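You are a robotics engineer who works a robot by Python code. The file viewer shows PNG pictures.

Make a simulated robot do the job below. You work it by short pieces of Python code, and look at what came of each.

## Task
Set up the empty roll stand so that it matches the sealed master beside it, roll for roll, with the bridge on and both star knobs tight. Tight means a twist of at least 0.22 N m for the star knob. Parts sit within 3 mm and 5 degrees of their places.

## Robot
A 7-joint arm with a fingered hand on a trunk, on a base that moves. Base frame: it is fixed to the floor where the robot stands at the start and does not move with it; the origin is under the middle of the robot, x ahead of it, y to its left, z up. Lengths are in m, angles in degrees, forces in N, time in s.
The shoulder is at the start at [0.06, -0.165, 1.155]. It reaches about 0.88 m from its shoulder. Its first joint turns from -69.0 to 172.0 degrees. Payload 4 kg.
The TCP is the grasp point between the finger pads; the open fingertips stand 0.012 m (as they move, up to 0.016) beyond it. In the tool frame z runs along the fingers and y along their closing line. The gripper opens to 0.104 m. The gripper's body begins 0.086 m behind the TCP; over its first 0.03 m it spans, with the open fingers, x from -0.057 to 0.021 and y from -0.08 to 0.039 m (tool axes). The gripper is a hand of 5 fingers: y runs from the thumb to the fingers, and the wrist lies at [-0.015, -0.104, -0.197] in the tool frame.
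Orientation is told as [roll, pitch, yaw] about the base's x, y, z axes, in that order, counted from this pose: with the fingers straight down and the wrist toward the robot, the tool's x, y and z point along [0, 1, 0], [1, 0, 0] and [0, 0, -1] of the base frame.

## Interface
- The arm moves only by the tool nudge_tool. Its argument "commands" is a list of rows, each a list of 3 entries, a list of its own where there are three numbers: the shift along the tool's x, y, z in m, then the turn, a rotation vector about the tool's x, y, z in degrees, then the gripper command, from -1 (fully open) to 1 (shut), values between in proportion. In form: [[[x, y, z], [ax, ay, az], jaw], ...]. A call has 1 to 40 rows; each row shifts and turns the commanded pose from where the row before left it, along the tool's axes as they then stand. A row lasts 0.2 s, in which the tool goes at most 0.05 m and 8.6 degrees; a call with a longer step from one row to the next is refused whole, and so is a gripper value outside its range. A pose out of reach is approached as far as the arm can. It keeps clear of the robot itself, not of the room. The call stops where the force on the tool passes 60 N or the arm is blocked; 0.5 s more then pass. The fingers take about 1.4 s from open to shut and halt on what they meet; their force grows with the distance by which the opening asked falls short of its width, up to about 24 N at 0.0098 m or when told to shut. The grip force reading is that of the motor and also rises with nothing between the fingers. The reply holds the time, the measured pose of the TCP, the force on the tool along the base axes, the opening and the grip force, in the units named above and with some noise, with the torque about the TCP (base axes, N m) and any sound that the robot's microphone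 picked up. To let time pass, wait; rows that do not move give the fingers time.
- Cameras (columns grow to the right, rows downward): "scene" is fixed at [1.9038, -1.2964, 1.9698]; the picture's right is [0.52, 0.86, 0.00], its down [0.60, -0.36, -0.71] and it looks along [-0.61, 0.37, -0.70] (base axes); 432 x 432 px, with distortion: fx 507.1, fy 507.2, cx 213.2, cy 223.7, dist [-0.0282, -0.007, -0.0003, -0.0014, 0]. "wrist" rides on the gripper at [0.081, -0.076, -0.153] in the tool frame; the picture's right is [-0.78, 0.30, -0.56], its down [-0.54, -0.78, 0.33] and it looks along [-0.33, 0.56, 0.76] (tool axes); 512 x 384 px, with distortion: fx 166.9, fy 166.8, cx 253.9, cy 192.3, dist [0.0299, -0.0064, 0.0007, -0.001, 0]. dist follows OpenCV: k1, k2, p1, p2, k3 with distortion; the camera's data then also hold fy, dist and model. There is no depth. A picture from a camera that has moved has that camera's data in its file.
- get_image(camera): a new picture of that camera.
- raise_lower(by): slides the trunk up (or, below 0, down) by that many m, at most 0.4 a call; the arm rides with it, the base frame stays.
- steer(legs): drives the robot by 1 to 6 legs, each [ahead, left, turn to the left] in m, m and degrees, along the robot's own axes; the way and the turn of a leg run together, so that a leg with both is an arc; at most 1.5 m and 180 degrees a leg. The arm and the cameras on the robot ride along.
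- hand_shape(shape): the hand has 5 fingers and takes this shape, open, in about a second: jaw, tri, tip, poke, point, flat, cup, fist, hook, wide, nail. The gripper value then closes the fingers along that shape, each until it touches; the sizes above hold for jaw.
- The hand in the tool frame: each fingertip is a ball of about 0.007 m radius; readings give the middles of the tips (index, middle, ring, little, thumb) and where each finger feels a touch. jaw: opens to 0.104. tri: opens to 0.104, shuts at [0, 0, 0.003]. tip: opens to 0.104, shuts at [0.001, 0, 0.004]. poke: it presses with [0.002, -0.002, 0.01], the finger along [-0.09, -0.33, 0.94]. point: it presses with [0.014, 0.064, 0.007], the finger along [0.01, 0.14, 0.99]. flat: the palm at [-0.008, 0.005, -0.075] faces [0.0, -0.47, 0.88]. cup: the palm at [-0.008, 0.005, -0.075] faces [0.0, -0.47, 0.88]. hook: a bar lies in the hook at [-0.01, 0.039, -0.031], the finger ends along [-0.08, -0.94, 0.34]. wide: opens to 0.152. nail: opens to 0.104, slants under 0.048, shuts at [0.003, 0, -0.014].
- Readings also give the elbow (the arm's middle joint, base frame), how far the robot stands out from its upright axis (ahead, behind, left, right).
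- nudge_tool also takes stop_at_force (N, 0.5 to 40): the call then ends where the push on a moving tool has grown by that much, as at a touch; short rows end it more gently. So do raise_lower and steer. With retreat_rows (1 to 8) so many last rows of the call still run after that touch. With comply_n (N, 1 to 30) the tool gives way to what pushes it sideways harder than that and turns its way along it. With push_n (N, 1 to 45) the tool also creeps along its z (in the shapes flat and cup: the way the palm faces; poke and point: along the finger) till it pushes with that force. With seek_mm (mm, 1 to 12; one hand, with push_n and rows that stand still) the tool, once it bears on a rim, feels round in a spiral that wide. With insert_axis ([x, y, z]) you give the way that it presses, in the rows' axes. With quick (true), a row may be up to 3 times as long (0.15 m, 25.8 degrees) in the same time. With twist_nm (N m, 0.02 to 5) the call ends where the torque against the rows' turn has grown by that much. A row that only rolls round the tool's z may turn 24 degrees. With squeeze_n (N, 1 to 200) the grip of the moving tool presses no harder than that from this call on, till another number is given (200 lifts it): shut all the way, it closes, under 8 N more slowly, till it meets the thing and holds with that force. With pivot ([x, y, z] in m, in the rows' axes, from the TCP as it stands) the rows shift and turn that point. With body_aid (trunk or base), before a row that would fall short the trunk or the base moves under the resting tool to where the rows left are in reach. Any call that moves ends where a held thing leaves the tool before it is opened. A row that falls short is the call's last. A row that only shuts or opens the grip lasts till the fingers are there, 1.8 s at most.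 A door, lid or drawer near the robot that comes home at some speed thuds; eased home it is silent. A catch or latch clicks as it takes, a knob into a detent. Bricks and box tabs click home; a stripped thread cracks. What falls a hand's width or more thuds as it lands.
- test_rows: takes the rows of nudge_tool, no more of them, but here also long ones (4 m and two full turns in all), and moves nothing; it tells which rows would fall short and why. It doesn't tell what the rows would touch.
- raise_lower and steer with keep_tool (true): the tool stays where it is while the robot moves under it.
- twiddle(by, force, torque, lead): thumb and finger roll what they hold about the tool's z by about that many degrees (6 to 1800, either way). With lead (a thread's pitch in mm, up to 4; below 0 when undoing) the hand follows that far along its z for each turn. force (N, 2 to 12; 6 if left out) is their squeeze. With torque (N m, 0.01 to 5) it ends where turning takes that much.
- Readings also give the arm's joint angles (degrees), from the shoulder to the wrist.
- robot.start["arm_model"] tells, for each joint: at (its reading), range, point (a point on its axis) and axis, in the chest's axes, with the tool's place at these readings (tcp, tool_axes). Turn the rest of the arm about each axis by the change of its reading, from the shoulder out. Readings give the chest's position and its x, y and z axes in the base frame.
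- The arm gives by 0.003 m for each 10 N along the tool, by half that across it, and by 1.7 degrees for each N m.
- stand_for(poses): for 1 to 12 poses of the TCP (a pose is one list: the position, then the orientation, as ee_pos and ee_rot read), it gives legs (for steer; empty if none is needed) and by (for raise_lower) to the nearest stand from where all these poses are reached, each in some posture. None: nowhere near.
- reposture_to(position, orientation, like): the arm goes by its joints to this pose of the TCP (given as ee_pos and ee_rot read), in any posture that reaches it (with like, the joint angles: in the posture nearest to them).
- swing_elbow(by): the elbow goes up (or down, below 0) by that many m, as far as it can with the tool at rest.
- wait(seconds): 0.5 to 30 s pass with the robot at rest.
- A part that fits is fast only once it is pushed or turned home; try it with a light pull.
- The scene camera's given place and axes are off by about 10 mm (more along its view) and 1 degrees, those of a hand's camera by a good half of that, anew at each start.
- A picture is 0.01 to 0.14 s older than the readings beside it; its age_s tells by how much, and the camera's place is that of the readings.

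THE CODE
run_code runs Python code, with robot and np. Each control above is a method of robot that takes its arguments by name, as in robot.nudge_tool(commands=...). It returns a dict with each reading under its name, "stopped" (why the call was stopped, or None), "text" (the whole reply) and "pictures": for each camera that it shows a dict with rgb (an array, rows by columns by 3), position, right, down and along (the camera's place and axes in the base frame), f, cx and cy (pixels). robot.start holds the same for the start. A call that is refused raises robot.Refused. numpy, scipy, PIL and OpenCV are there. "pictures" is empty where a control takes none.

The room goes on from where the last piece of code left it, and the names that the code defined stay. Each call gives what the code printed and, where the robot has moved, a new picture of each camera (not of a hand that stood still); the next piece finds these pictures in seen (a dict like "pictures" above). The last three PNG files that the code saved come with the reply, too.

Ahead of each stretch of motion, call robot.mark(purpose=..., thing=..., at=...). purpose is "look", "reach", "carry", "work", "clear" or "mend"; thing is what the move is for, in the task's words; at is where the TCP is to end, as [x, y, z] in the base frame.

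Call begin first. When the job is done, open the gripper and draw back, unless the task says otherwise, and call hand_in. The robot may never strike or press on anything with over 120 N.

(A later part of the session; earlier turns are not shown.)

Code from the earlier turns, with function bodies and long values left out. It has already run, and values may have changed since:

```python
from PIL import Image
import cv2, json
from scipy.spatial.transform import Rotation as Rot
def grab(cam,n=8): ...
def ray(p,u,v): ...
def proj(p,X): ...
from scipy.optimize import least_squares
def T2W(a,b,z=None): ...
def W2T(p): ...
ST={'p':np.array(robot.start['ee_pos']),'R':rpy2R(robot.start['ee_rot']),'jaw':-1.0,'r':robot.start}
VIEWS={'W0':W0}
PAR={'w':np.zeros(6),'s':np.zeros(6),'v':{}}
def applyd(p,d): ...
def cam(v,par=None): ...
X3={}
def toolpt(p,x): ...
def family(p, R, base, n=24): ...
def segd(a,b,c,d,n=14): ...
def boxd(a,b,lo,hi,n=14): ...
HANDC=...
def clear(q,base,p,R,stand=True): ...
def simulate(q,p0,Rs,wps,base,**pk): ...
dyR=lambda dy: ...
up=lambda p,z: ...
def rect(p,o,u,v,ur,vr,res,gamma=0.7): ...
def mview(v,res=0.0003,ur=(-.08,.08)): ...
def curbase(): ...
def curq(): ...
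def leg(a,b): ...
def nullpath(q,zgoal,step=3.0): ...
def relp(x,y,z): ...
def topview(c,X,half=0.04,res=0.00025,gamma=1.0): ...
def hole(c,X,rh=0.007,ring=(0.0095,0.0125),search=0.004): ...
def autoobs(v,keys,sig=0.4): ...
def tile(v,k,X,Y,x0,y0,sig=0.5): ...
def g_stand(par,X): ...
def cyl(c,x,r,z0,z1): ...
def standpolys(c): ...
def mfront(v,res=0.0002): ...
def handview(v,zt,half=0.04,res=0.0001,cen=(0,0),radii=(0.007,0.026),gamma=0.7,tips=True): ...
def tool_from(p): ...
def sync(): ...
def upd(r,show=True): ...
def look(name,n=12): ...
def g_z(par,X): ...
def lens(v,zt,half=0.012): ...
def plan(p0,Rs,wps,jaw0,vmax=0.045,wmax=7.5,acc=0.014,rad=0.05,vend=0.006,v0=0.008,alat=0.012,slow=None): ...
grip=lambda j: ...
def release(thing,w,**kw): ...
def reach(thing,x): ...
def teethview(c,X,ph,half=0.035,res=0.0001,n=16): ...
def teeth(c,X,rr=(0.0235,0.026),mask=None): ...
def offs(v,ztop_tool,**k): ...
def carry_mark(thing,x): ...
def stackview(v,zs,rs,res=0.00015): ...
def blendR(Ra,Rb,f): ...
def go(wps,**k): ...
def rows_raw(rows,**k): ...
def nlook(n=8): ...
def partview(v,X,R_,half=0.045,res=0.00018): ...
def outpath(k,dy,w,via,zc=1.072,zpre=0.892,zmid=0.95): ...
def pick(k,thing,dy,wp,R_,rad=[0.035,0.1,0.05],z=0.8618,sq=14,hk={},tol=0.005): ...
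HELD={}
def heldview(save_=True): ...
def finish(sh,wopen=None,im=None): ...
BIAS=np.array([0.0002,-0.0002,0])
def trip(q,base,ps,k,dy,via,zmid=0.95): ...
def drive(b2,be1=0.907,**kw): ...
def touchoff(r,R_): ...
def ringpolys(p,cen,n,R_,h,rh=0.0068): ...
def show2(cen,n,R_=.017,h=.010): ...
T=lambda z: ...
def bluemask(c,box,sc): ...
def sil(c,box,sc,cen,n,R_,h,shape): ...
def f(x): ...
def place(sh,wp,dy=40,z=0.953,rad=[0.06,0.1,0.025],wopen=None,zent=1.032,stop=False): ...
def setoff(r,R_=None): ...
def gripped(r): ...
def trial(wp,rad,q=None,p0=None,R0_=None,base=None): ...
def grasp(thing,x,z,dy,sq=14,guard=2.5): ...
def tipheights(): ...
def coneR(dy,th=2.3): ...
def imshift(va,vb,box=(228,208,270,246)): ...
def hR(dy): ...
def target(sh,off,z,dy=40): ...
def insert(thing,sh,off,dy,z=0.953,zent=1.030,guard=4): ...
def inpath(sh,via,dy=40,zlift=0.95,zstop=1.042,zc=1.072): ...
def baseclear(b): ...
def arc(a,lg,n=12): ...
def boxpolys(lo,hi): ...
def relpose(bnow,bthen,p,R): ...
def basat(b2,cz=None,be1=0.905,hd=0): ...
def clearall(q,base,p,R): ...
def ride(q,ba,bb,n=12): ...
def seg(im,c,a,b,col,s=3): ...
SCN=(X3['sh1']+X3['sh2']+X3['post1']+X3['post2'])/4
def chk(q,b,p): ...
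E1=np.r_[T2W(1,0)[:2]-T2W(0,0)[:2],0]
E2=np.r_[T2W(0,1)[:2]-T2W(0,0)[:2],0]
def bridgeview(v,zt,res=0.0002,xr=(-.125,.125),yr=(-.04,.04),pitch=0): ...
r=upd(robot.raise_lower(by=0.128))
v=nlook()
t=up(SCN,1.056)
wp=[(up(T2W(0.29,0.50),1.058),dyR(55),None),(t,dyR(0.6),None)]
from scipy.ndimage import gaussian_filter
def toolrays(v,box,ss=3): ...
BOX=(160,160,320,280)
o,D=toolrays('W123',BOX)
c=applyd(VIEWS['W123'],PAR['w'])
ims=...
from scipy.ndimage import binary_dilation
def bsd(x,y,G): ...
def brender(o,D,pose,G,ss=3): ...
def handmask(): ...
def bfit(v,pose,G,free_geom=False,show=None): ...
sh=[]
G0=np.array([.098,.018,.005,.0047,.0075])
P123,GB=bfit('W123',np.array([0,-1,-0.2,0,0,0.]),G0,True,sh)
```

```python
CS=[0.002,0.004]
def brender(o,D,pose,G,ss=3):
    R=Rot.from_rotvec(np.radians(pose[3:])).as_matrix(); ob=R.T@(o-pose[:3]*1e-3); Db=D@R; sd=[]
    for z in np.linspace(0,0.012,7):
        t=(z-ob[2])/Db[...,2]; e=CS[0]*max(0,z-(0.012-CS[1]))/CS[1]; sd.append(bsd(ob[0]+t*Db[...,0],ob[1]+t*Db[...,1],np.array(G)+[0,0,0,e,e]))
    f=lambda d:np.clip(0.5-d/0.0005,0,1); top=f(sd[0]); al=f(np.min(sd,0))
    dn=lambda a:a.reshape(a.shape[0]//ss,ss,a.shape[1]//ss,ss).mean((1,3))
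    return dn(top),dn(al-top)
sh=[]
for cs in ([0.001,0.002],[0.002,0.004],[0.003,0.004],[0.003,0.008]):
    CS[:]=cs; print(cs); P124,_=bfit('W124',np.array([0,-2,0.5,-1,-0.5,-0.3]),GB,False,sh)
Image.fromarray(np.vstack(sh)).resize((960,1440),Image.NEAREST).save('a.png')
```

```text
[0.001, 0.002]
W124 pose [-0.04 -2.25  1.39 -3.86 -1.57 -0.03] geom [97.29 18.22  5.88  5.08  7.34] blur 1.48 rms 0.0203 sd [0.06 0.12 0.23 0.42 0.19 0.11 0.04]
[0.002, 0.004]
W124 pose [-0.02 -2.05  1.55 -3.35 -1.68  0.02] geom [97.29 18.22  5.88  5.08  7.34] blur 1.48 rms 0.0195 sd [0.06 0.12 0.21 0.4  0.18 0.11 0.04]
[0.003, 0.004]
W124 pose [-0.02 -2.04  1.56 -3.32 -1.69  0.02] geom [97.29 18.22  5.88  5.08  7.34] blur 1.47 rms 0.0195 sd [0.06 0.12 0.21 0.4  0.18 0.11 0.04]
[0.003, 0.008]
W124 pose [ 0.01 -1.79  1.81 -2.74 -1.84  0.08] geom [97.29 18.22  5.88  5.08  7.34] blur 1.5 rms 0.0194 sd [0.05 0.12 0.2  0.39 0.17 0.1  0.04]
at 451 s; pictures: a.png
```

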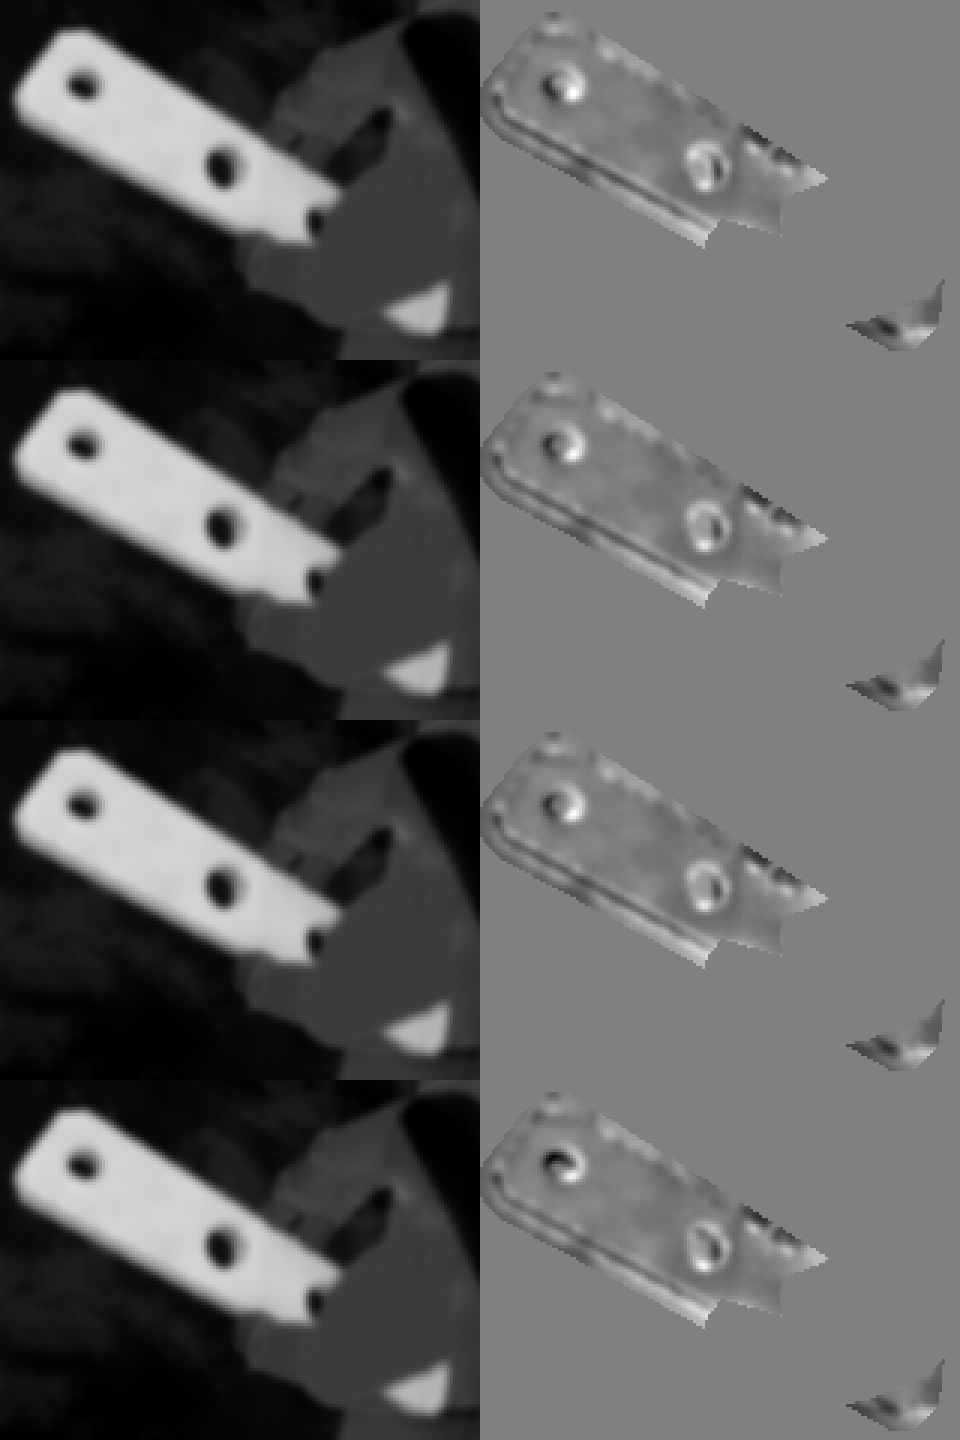

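```python
CS[:]=[0.002,0.004]
t=up(SCN,1.050)-dyR(0.6)@np.array([0,-0.002,0])
wp=[(up(T2W(0.29,0.49),1.058),dyR(55),None),(up(T2W(0.47,0.66),1.058),dyR(6),None),(t,dyR(0.6),None)]
r=go(wp,rad=[0.1,0.03],vmax=0.032,wmax=6,acc=0.008,v0=0.005,vend=0.004); print(r['fingertips'])
v=nlook(); VIEWS['Sb']=grab('scene',8); sh=[]; PB,_=bfit(v,P124,GB,False,sh)
Image.fromarray(bridgeview(v,HELD['zt']+0.0015)).save('a.png')
```

```text
t 455.3  p [ 1.1794 -0.7027  1.0529] [   0.2    0.  -158.5] F [0.6, 1.0, -6.1] M [0.0, 0.0, -0.02] w 0.027 g 20.3 
   q [39.8, 36.0, -27.1, 76.8, 6.9, -106.6, 92.1] {'touch': [[0.0092, 0.0175, 0.0043], [-0.009, 0.0173, 0.0054], None, None, [-0.0001, -0.0192, 0.0028]]}
[[0.0089, 0.0208, 0.004], [-0.0093, 0.0204, 0.0042], [-0.025, -0.0032, -0.0663], [-0.0364, -0.0061, -0.0701], [-0.0004, -0.024, 0.003]]
W125 pose [-0.85 -5.68 -5.38  1.37  5.14 -4.02] geom [97.29 18.22  5.88  5.08  7.34] blur 1.56 rms 0.0958 sd [0.41 0.92 2.12 3.25 1.29 0.83 0.28]
at 455 s; pictures: scene, wrist, a.png
```

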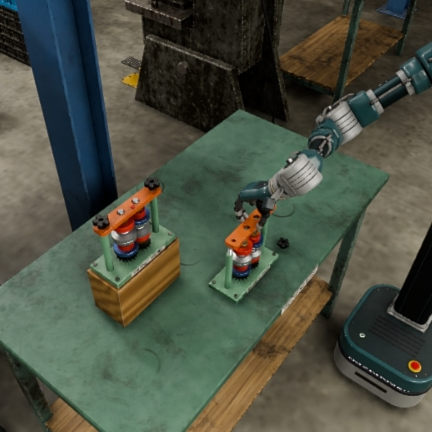

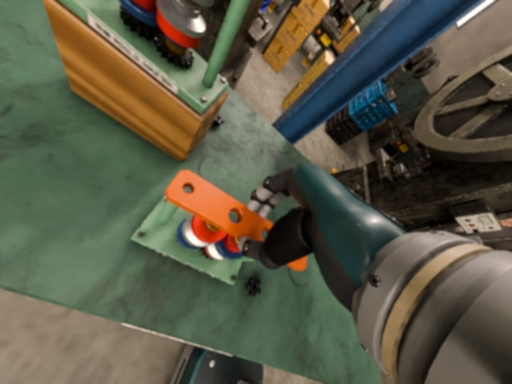

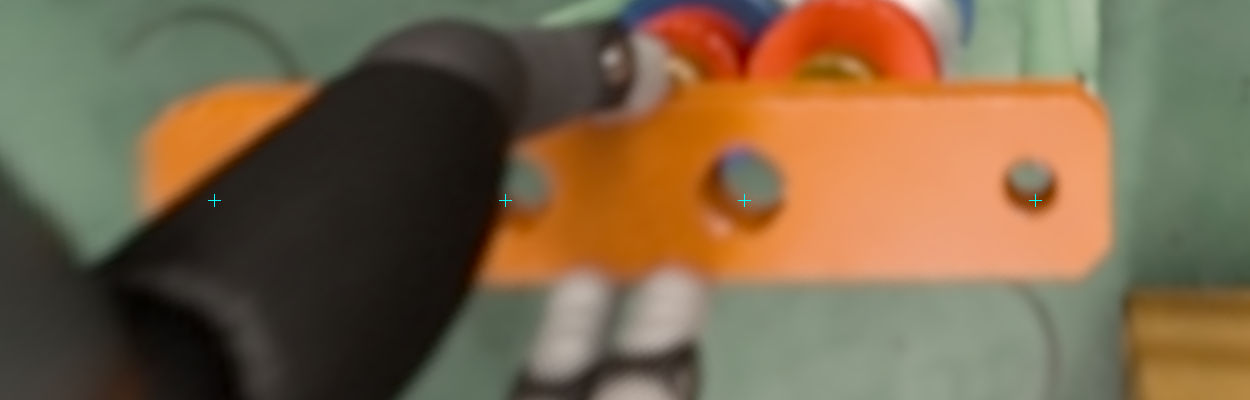

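```python
_hm=handmask
def handmask():
    m=_hm().astype(np.uint8)
    cv2.fillPoly(m,[(np.array([(150,250),(400,378),(400,520),(100,520)])/5).astype(np.int32)],0); return m>0
sh=[]; P124m,_=bfit('W124',P124,GB,False,sh); PB,_=bfit('W125',P124,GB,False,sh)
ims=[cv2.resize(np.clip(VIEWS[k]['f32'],0,255).astype(np.uint8)[BOX[1]:BOX[3],BOX[0]:BOX[2]],None,fx=4,fy=4,interpolation=cv2.INTER_CUBIC) for k in('W124','W125')]
Image.fromarray(np.vstack([np.hstack(ims),cv2.cvtColor(cv2.resize(sh[1],None,fx=4,fy=4,interpolation=cv2.INTER_NEAREST),cv2.COLOR_GRAY2RGB)])).save('a.png')
def bworld(v,pose):
    p=VIEWS[v]; return toolpt(p,pose[:3]*1e-3),p['R']@Rot.from_rotvec(np.radians(pose[3:])).as_matrix()
def sceneover(S,o,R,box=(205,190,295,300),s=10):
    c=cam(S); im=cv2.resize(np.clip(c['f32'],0,255).astype(np.uint8)[box[1]:box[3],box[0]:box[2]],None,fx=s,fy=s,interpolation=cv2.INTER_CUBIC)
    f=lambda P:np.round((np.array(proj(c,P)).reshape(-1,2)+0.5-box[:2])*s).astype(np.int32)
    hl,hw,ch=GB[:3]; ol=np.array([(hl,hw-ch),(hl-ch,hw),(-hl+ch,hw),(-hl,hw-ch),(-hl,-hw+ch),(-hl+ch,-hw),(hl-ch,-hw),(hl,-hw+ch)])
    if o is not None:
        cv2.polylines(im,[f(o+ol@R[:,:2].T)],True,(255,255,0),1,cv2.LINE_AA)
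        for xx in(-.082,-.024,.024,.082): cv2.drawMarker(im,tuple(int(a) for a in f(o+R[:,0]*xx)[0]),(0,255,255),cv2.MARKER_CROSS,12,1)
    for k in('post1','post2'): cv2.drawMarker(im,tuple(int(a) for a in f(X3[k])[0]),(255,0,255),cv2.MARKER_CROSS,12,1)
    return im
o_,R_=bworld('W125',PB); Image.fromarray(sceneover('Sb',o_,R_)).save('b.png')
for xx,k in((-.082,'post1'),(-.024,'sh1'),(.024,'sh2'),(.082,'post2')):
    e=o_+R_@np.array([xx,0,0.012])-X3[k]; print(k,np.round([e@E1*1e3,e@E2*1e3,e[2]*1e3],1))
```

```text
W124 pose [-0.06 -2.17  1.48 -3.11 -1.53  0.  ] geom [97.29 18.22  5.88  5.08  7.34] blur 1.45 rms 0.0181 sd [0.05 0.12 0.21 0.41 0.17 0.1  0.04]
W125 pose [-0.18 -1.1   2.72 -0.04 -0.06 -0.24] geom [97.29 18.22  5.88  5.08  7.34] blur 1.52 rms 0.0332 sd [0.12 0.21 0.38 0.89 0.28 0.15 0.08]
post1 [ 2.3 -1.6 13.4]
sh1 [ 3.2 -1.9 20.9]
sh2 [ 3.8 -1.5 21.1]
post2 [ 4.6 -1.8 13.8]
at 455 s; pictures: a.png, b.png
```

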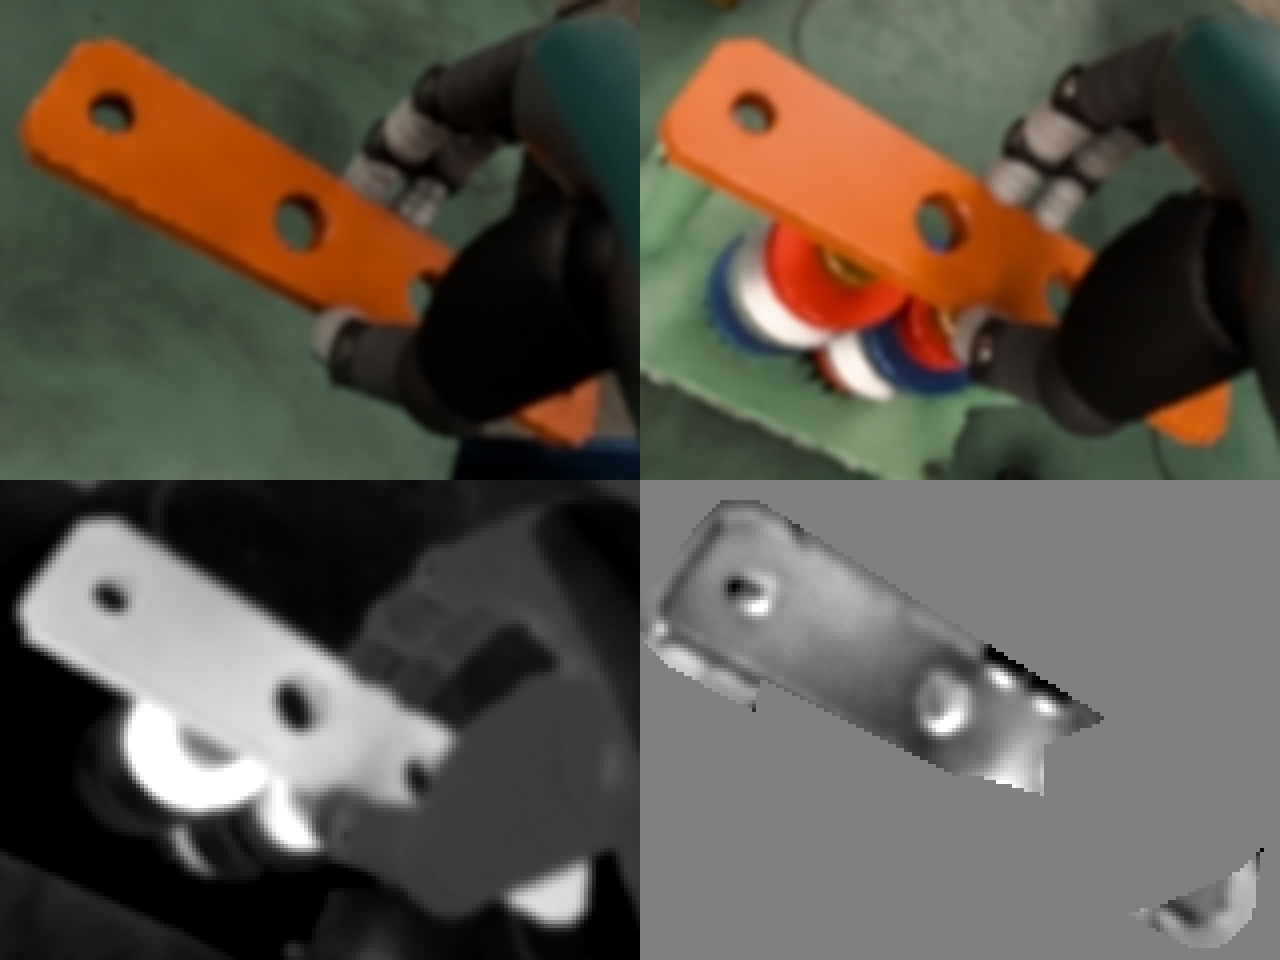

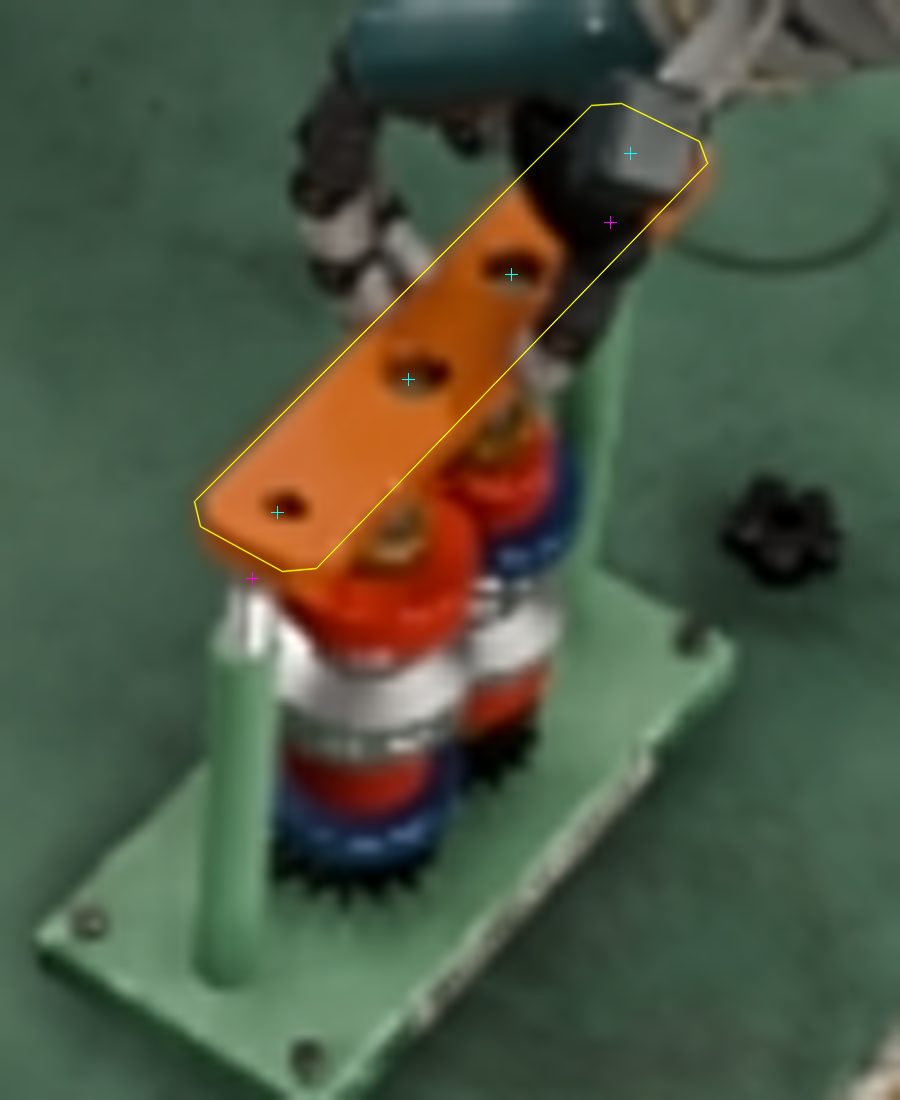

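```python
def berr(v,pose):
    o_,R_=bworld(v,pose); return np.array([[(e:=o_+R_@np.array([xx,0,0.012])-X3[k])@E1,e@E2,e[2]] for xx,k in((-.082,'post1'),(-.024,'sh1'),(.024,'sh2'),(.082,'post2'))])
PBu=np.array([-0.15,-1.3,2.4,0,0,-0.2])
Rt=dyR(0.56)@Rot.from_euler('z',-PBu[5],degrees=True).as_matrix()
tb=up(SCN,1.043)+BIAS-(Rt@np.r_[PBu[:2]*1e-3,0])
carry_mark('bridge',up(tb,1.015))
r=go([(tb,Rt,None)],vmax=0.01,v0=0.004,vend=0.003,rad=0.002)
v=nlook(); e=berr(v,PBu); print(np.round(e*1e3,1))
if not r['stopped'] and np.abs(e[:,:2]).max()<0.0022:
    d=-(e[:,0].mean()*E1+e[:,1].mean()*E2); p=ST['p']+d*0.8
    r=go([(up(p,ST['p'][2]-0.002),ST['R'],None),(up(p,1.0135),None,None)],kw=dict(stop_at_force=8),vmax=0.004,v0=0.002,vend=0.002,rad=0.001)
    v=nlook(); print(np.round(berr(v,PBu)*1e3,1)); print(r['fingertips'])
VIEWS['Sb']=grab('scene',8); o_,R_=bworld(v,PBu); Image.fromarray(sceneover('Sb',o_,R_)).save('b.png')
Image.fromarray(bridgeview(v,0.002)).save('a.png')
```

```text
t 457.0  p [ 1.175  -0.7066  1.0429] [   0.1    0.1 -158.9] F [0.0, -0.1, -4.6] M [0.0, 0.03, 0.0] w 0.027 g 19.9 
   q [39.7, 35.5, -27.0, 74.3, 6.6, -104.7, 92.3] {'touch': [[0.009, 0.0176, 0.004], [-0.0088, 0.017, 0.0046], None, None, [0.0006, -0.0195, 0.003]]}
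[[-2.2  0.6  3.9]
 [-1.9  0.3 11.3]
 [-1.7  0.7 11.4]
 [-1.4  0.3  4.2]]
at 457 s; pictures: scene, wrist, b.png, a.png
```

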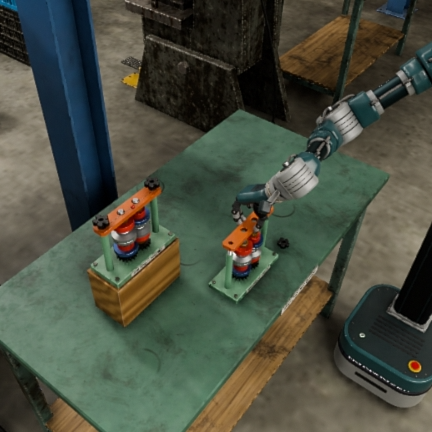

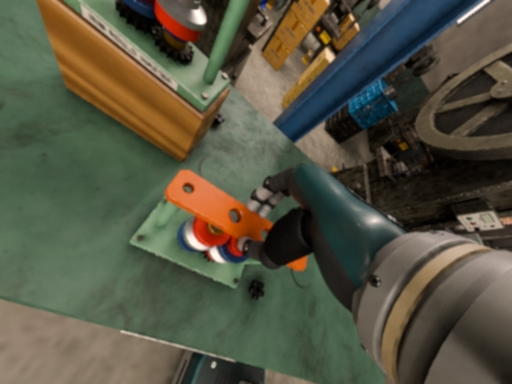

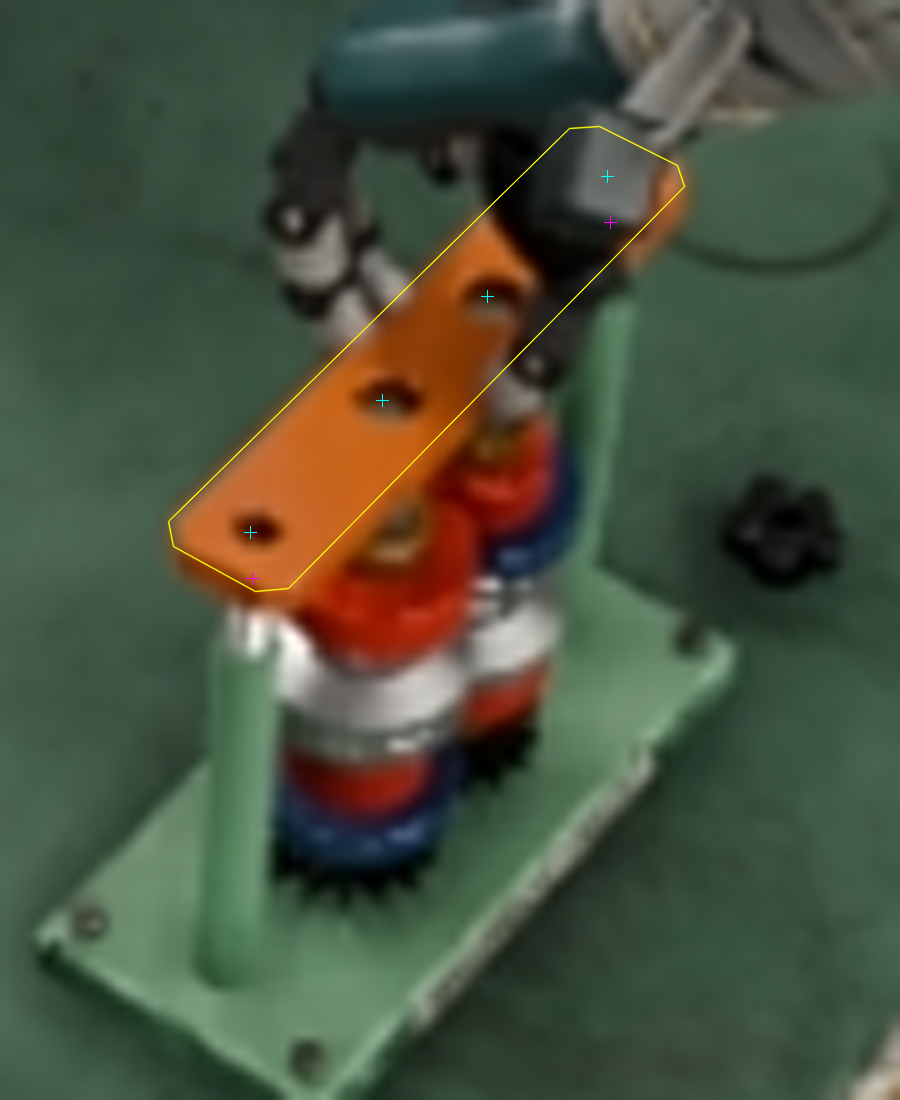

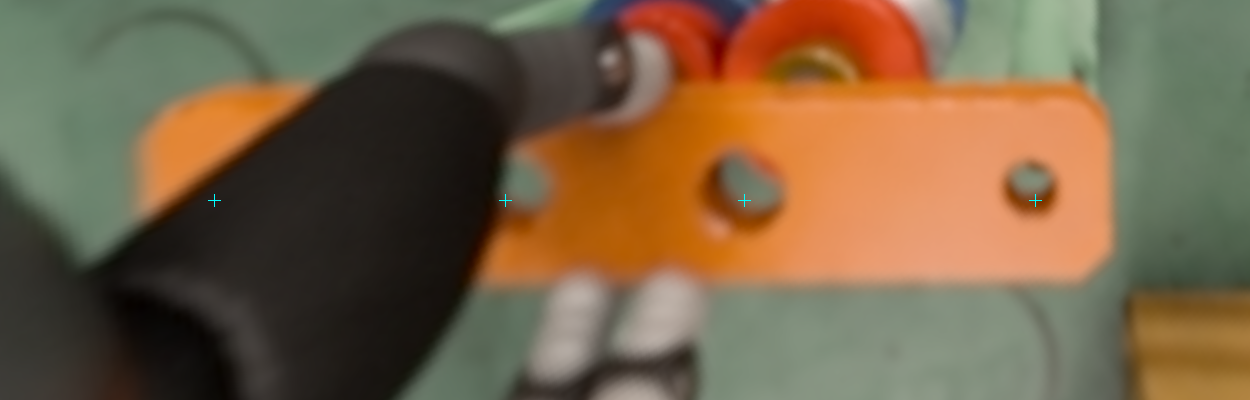

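```python
PBu=np.array([-0.15,-1.7,2.2,0,0,-0.2])
p=ST['p']+0.0012*E1-0.0003*E2
r=go([(up(p,ST['p'][2]-0.002),ST['R'],None),(up(p,1.0135),None,None)],kw=dict(stop_at_force=8),vmax=0.004,v0=0.002,vend=0.002,rad=0.001)
v=nlook(); print(np.round(berr(v,PBu)*1e3,1)); print(r['fingertips'])
VIEWS['Sb']=grab('scene',8); o_,R_=bworld(v,PBu); Image.fromarray(sceneover('Sb',o_,R_)).save('b.png')
Image.fromarray(bridgeview(v,0.002)).save('a.png')
```

```text
t 458.9  p [ 1.1763 -0.7059  1.0143] [   0.2   -0.  -158.9] F [2.7, -0.7, -3.0] M [-0.02, 0.0, 0.0] w 0.0272 g 20.0 
   q [38.2, 34.3, -27.3, 71.7, 5.6, -101.2, 93.6] {'touch': [[0.0078, 0.017, 0.004], [-0.0086, 0.0157, 0.0051], None, None, [0.0017, -0.0196, 0.0034]]}
[[ -0.5   0.3 -24.7]
 [ -0.1   0.  -17.2]
 [  0.1   0.4 -17. ]
 [  0.5   0.1 -24.1]]
[[0.0089, 0.0208, 0.004], [-0.0075, 0.0207, 0.0038], [-0.025, -0.0032, -0.0663], [-0.0364, -0.0061, -0.0701], [0.0011, -0.0234, 0.0031]]
at 459 s; pictures: scene, wrist, b.png, a.png
```

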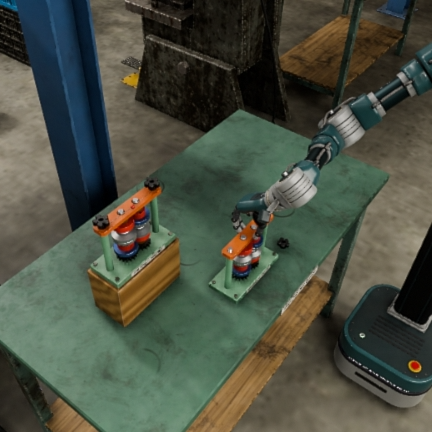

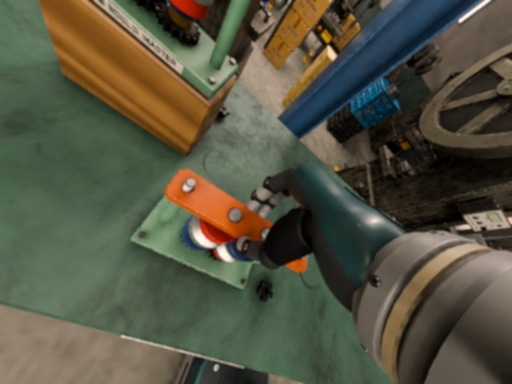

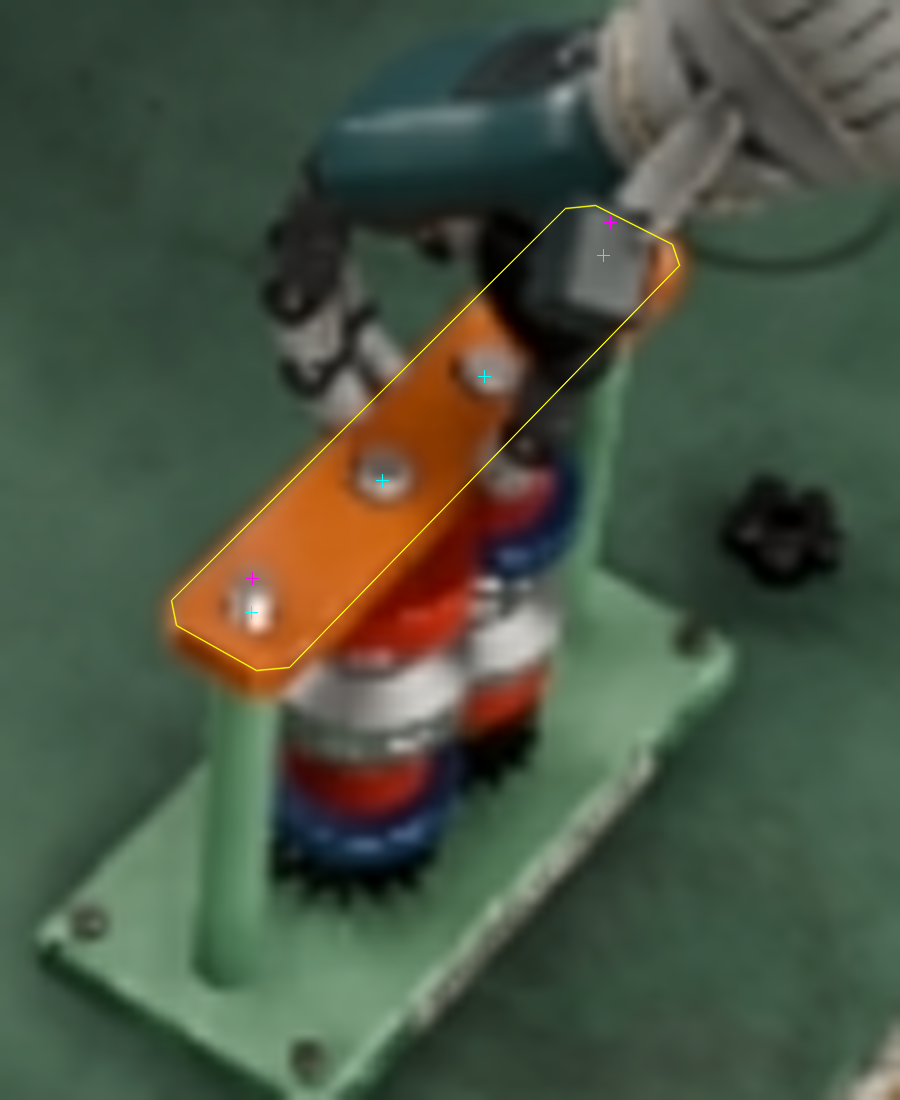

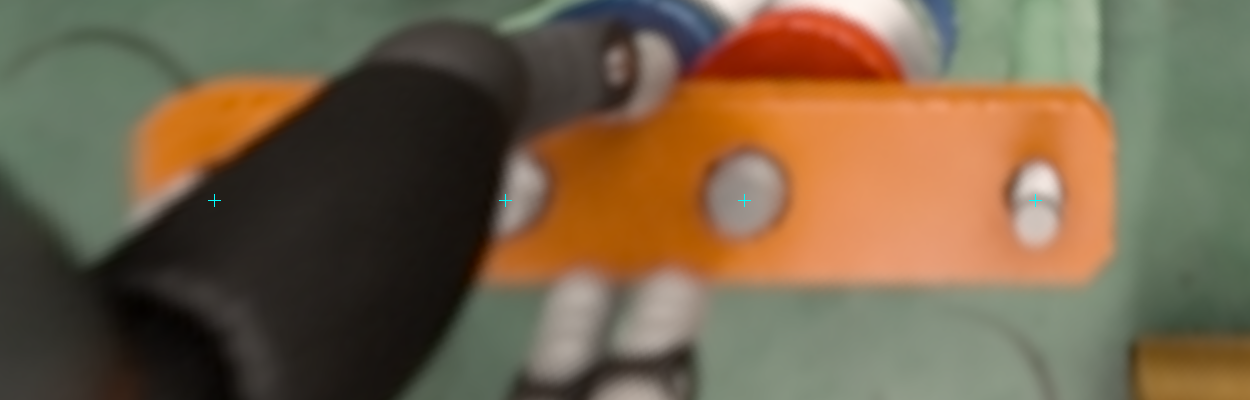

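```python
r=release('bridge',0.052); v=nlook(); VIEWS['Sb']=grab('scene',8); print(v)
Image.fromarray(bridgeview(v,0.002)).save('a.png')
# close-ups of the loose knobs from stored pictures
ims=[]
for vn,k in (('W99','knob1'),('W100','knob1'),('W108','knob2'),('W109','knob2')):
    im=rect(cam(vn),X3[k],E1,-E2,(-.035,.035),(-.035,.035),0.00018,0.45); cv2.drawMarker(im,(194,194),(0,255,255),cv2.MARKER_CROSS,12,1); cv2.putText(im,vn,(5,20),0,.6,(255,255,255)); ims.append(im)
Image.fromarray(np.hstack(ims)).save('b.png')
```

```text
t 460.7  p [ 1.1749 -0.7049  1.0131] [   0.     0.1 -159. ] F [0.2, -0.8, -0.8] M [-0.01, 0.0, -0.02] w 0.0522 g 0.0 
   q [38.2, 34.2, -27.3, 71.2, 5.5, -101.0, 93.6] {'mean force': [0.66, -0.12, -0.49]}
W128
at 461 s; pictures: scene, wrist, a.png, b.png
```

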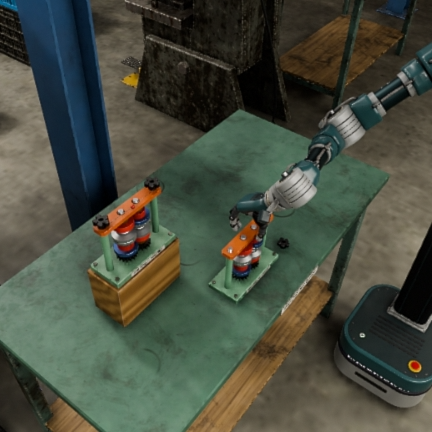

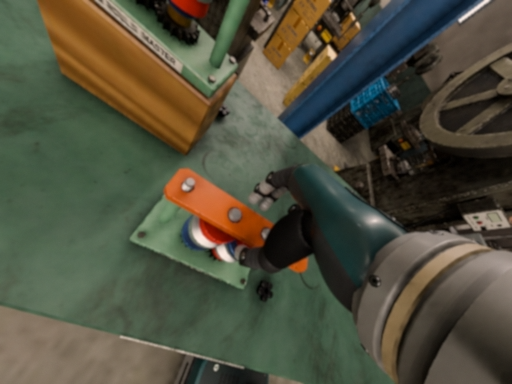

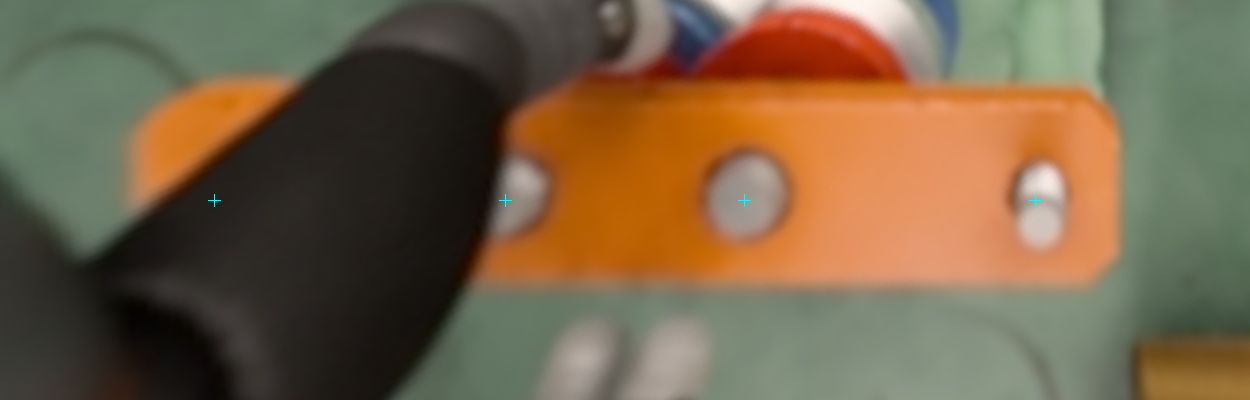

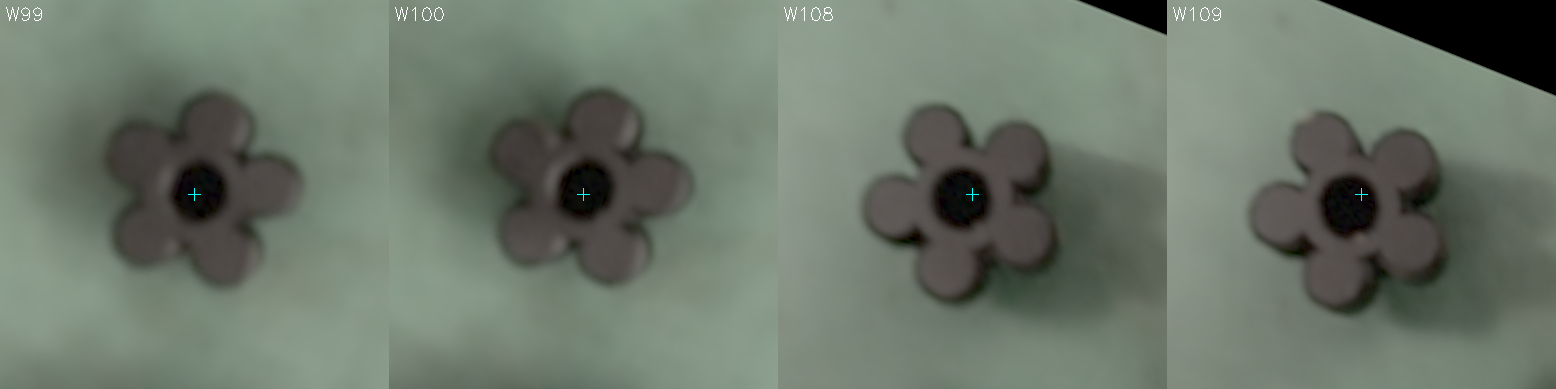

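```python
def sideview(v,X,ur=(-.03,.03),vr=(-.03,.015),res=0.00012,gamma=0.5):
    c=cam(v); d=X-c['position']; el=np.degrees(np.arcsin(-d[2]/np.linalg.norm(d))); dist=np.linalg.norm(d); d[2]=0; d/=np.linalg.norm(d); u=np.array([d[1],-d[0],0])
    im=rect(c,X,u,np.array([0,0,1.]),ur,vr,res,gamma)
    for h in np.arange(np.ceil(vr[0]/.005)*.005,vr[1],.005):
        y=int(round((vr[1]-h)/res)); cv2.line(im,(0,y),(12,y),(255,255,0),1); cv2.putText(im,'%.0f'%((X[2]+h)*1e3),(14,y+4),0,.4,(255,255,0))
    cv2.putText(im,'%s el%d d%.2f'%(v,el,dist),(250,15),0,.5,(255,255,255)); return im
def bestviews(X,n=6,key=None,names=None):
    out=[]
    for k in (names or VIEWS):
        if k[0]!='W': continue
        c=cam(k); d=X-c['position']
        if d@c['along']<0.03: continue
        u=np.ravel(proj(c,X)); ang=np.degrees(np.arccos(d@c['along']/np.linalg.norm(d)))
        if not(12<u[0]<500 and 12<u[1]<372) or ang>65 or (u[0]>265 and u[1]>160): continue
        el=np.degrees(np.arcsin(-d[2]/np.linalg.norm(d))); out.append((key(np.linalg.norm(d)*np.cos(np.radians(ang)),el),k))
    return [k for _,k in sorted(out)[:n]]
ims=[sideview(k,X3['post1']) for k in bestviews(X3['post1'],3,lambda d,el:d/np.cos(np.radians(el)))]
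ims+=[sideview(k,X3['knob1']) for k in bestviews(X3['knob1'],3,lambda d,el:d*(1+(el/22)**2))]
ims+=[sideview(k,X3['mk1']) for k in bestviews(X3['mk1'],3,lambda d,el:d*(1+(el/22)**2))]
Image.fromarray(np.vstack([np.hstack(ims[i:i+3]) for i in(0,3,6)])).save('a.png')
```

```text
at 461 s; pictures: a.png
```

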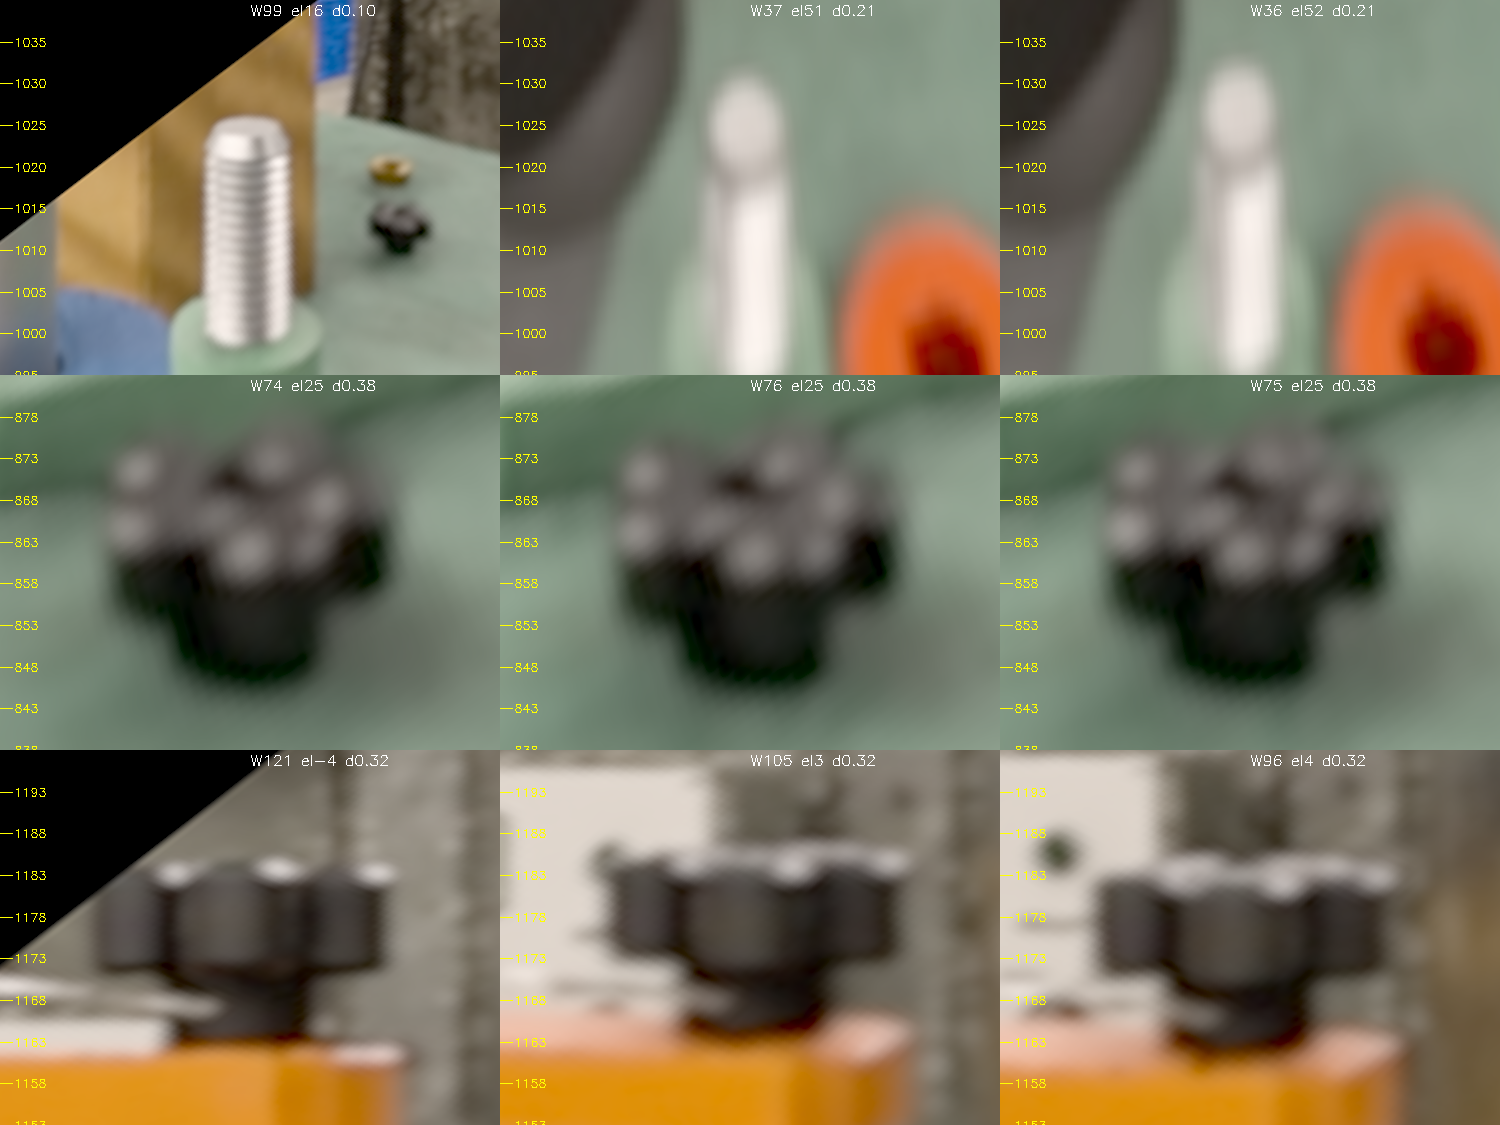

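```python
def starmask(U,V,ang,rl=0.0058,dl=0.0127,rh=0.009,hole=0.0):
    d=np.hypot(U,V)-rh
    for k in range(5):
        a=np.radians(ang+72*k); d=np.minimum(d,np.hypot(U-dl*np.cos(a),V-dl*np.sin(a))-rl)
    return d
def starfit(v,X,ang0=None,show=None,frame=None,tips=False,half=0.026,res=0.00025,hole=True,maskf=None):
    # centre of the dark bore and angle of the lobes (angle: CCW from +e1 seen from above)
    c=cam(v) if frame is None else frame[0]; u,w=(E1,-E2) if frame is None else frame[1:]
    X=np.array(X,float)
    for it in range(4):
        im=rect(c,X,u,w,(-half,half),(-half,half),res,0.5).astype(float); n=im.shape[0]; U,V=np.meshgrid(np.arange(im.shape[1])*res-half,half-np.arange(n)*res); Rr=np.hypot(U,V); L=im.mean(2)
        ref=np.median(L[(Rr>0.0065)&(Rr<0.009)]); lo=np.percentile(L[Rr<0.006],10); wt=np.clip((ref-L)/(ref-lo+1e-6)*2-0.6,0,1)*(Rr<0.0075)
        X=X+u*(wt*U).sum()/wt.sum()+w*(wt*V).sum()/wt.sum()
    G=im[...,1]-0.5*im[...,0]; m=(Rr>0.0125)&(Rr<0.0175)
    if maskf is not None: m&=maskf(U,V)
    A=np.arctan2(V,U); z=((G[m]-G[m].mean())*np.exp(5j*A[m])).sum(); ang=(np.degrees(np.angle(-z))/5)%72
    if show is not None:
        o=im.astype(np.uint8).copy(); o=cv2.resize(o,None,fx=2,fy=2,interpolation=cv2.INTER_CUBIC); U2,V2=[cv2.resize(a,None,fx=2,fy=2) for a in(U,V)]
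        o[np.abs(starmask(U2,V2,ang))<0.00008]=(255,255,0); o[np.abs(np.hypot(U2,V2)-0.005)<0.00008]=(255,255,0); cv2.putText(o,v,(5,20),0,.6,(255,255,255)); show.append(o)
    return X,ang
sh=[]; res_={}
for vn,k in (('W99','knob1'),('W100','knob1'),('W111','knob1'),('W107','knob2'),('W108','knob2'),('W109','knob2')):
    X,a=starfit(vn,up(X3[k],0.8695),show=sh); print(vn,k,np.round(W2T(X),4),round(a,1)); res_[vn]=X
Image.fromarray(np.vstack([np.hstack(sh[:3]),np.hstack(sh[3:])])).save('a.png')
_clear0=clear
def clear(q,base,p,R,stand=True,skip=()):
    best=_clear0(q,base,p,R,stand)
    for i,(a,b,r) in enumerate(HANDC):
        d=boxd(p+R@np.array(a),p+R@np.array(b),(.481,.580,1.0),(.519,.776,1.012))-r
        if d<best[0]: best=(round(d,3),'h%d-bridge'%i)
    return best
K1=up(res_['W100'],0.867)
for dy in (4,40):
    wp=[(up(ST['p'],1.05),ST['R'],None),(up(T2W(0.54,0.53),1.05),dyR(dy*0.7),None),(up(T2W(0.542,0.505),0.96),dyR(dy),None),(up(K1,0.895),None,None),(K1,None,None)]
    print(dy,trial(wp,[0.025,0.04,0.04,0.01])[1]); go(wp,rad=[0.025,0.04,0.04,0.01],test=True)
```

```text
W99 knob1 [0.5337 0.5252] 4.8
W100 knob1 [0.5332 0.5249] 4.6
W111 knob1 [0.5336 0.5266] 4.4
W107 knob2 [0.1868 0.7991] 40.6
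W108 knob2 [0.1876 0.7985] 42.0
W109 knob2 [0.1873 0.7999] 41.9
4 n14 q[  7  38 -26  88   2 -91 108] margin 0 j6 maxj2 45 clear (0.023, 'h7-post1')
14 every row is in reach | q [  7.  38. -26.  88.   2. -91. 108.] margin 0 j6 clear (np.float64(0.014), 'h4-bridge') row 0 [ 1.1749 -0.7048  1.0269] end (np.float64(0.039), 'h1-post1')
40 n14 q[ -2  48 -26  96   4 -66  87] margin 9 j6 maxj2 57 clear (0.014, 'h5-post1')
14 every row is in reach | q [ -2.  48. -26.  96.   4. -66.  87.] margin 9 j6 clear (np.float64(0.014), 'h5-post1') row 12 [ 1.1554 -0.55    0.8798] end (np.float64(0.014), 'h5-post1')
at 461 s; pictures: scene, wrist, a.png
```

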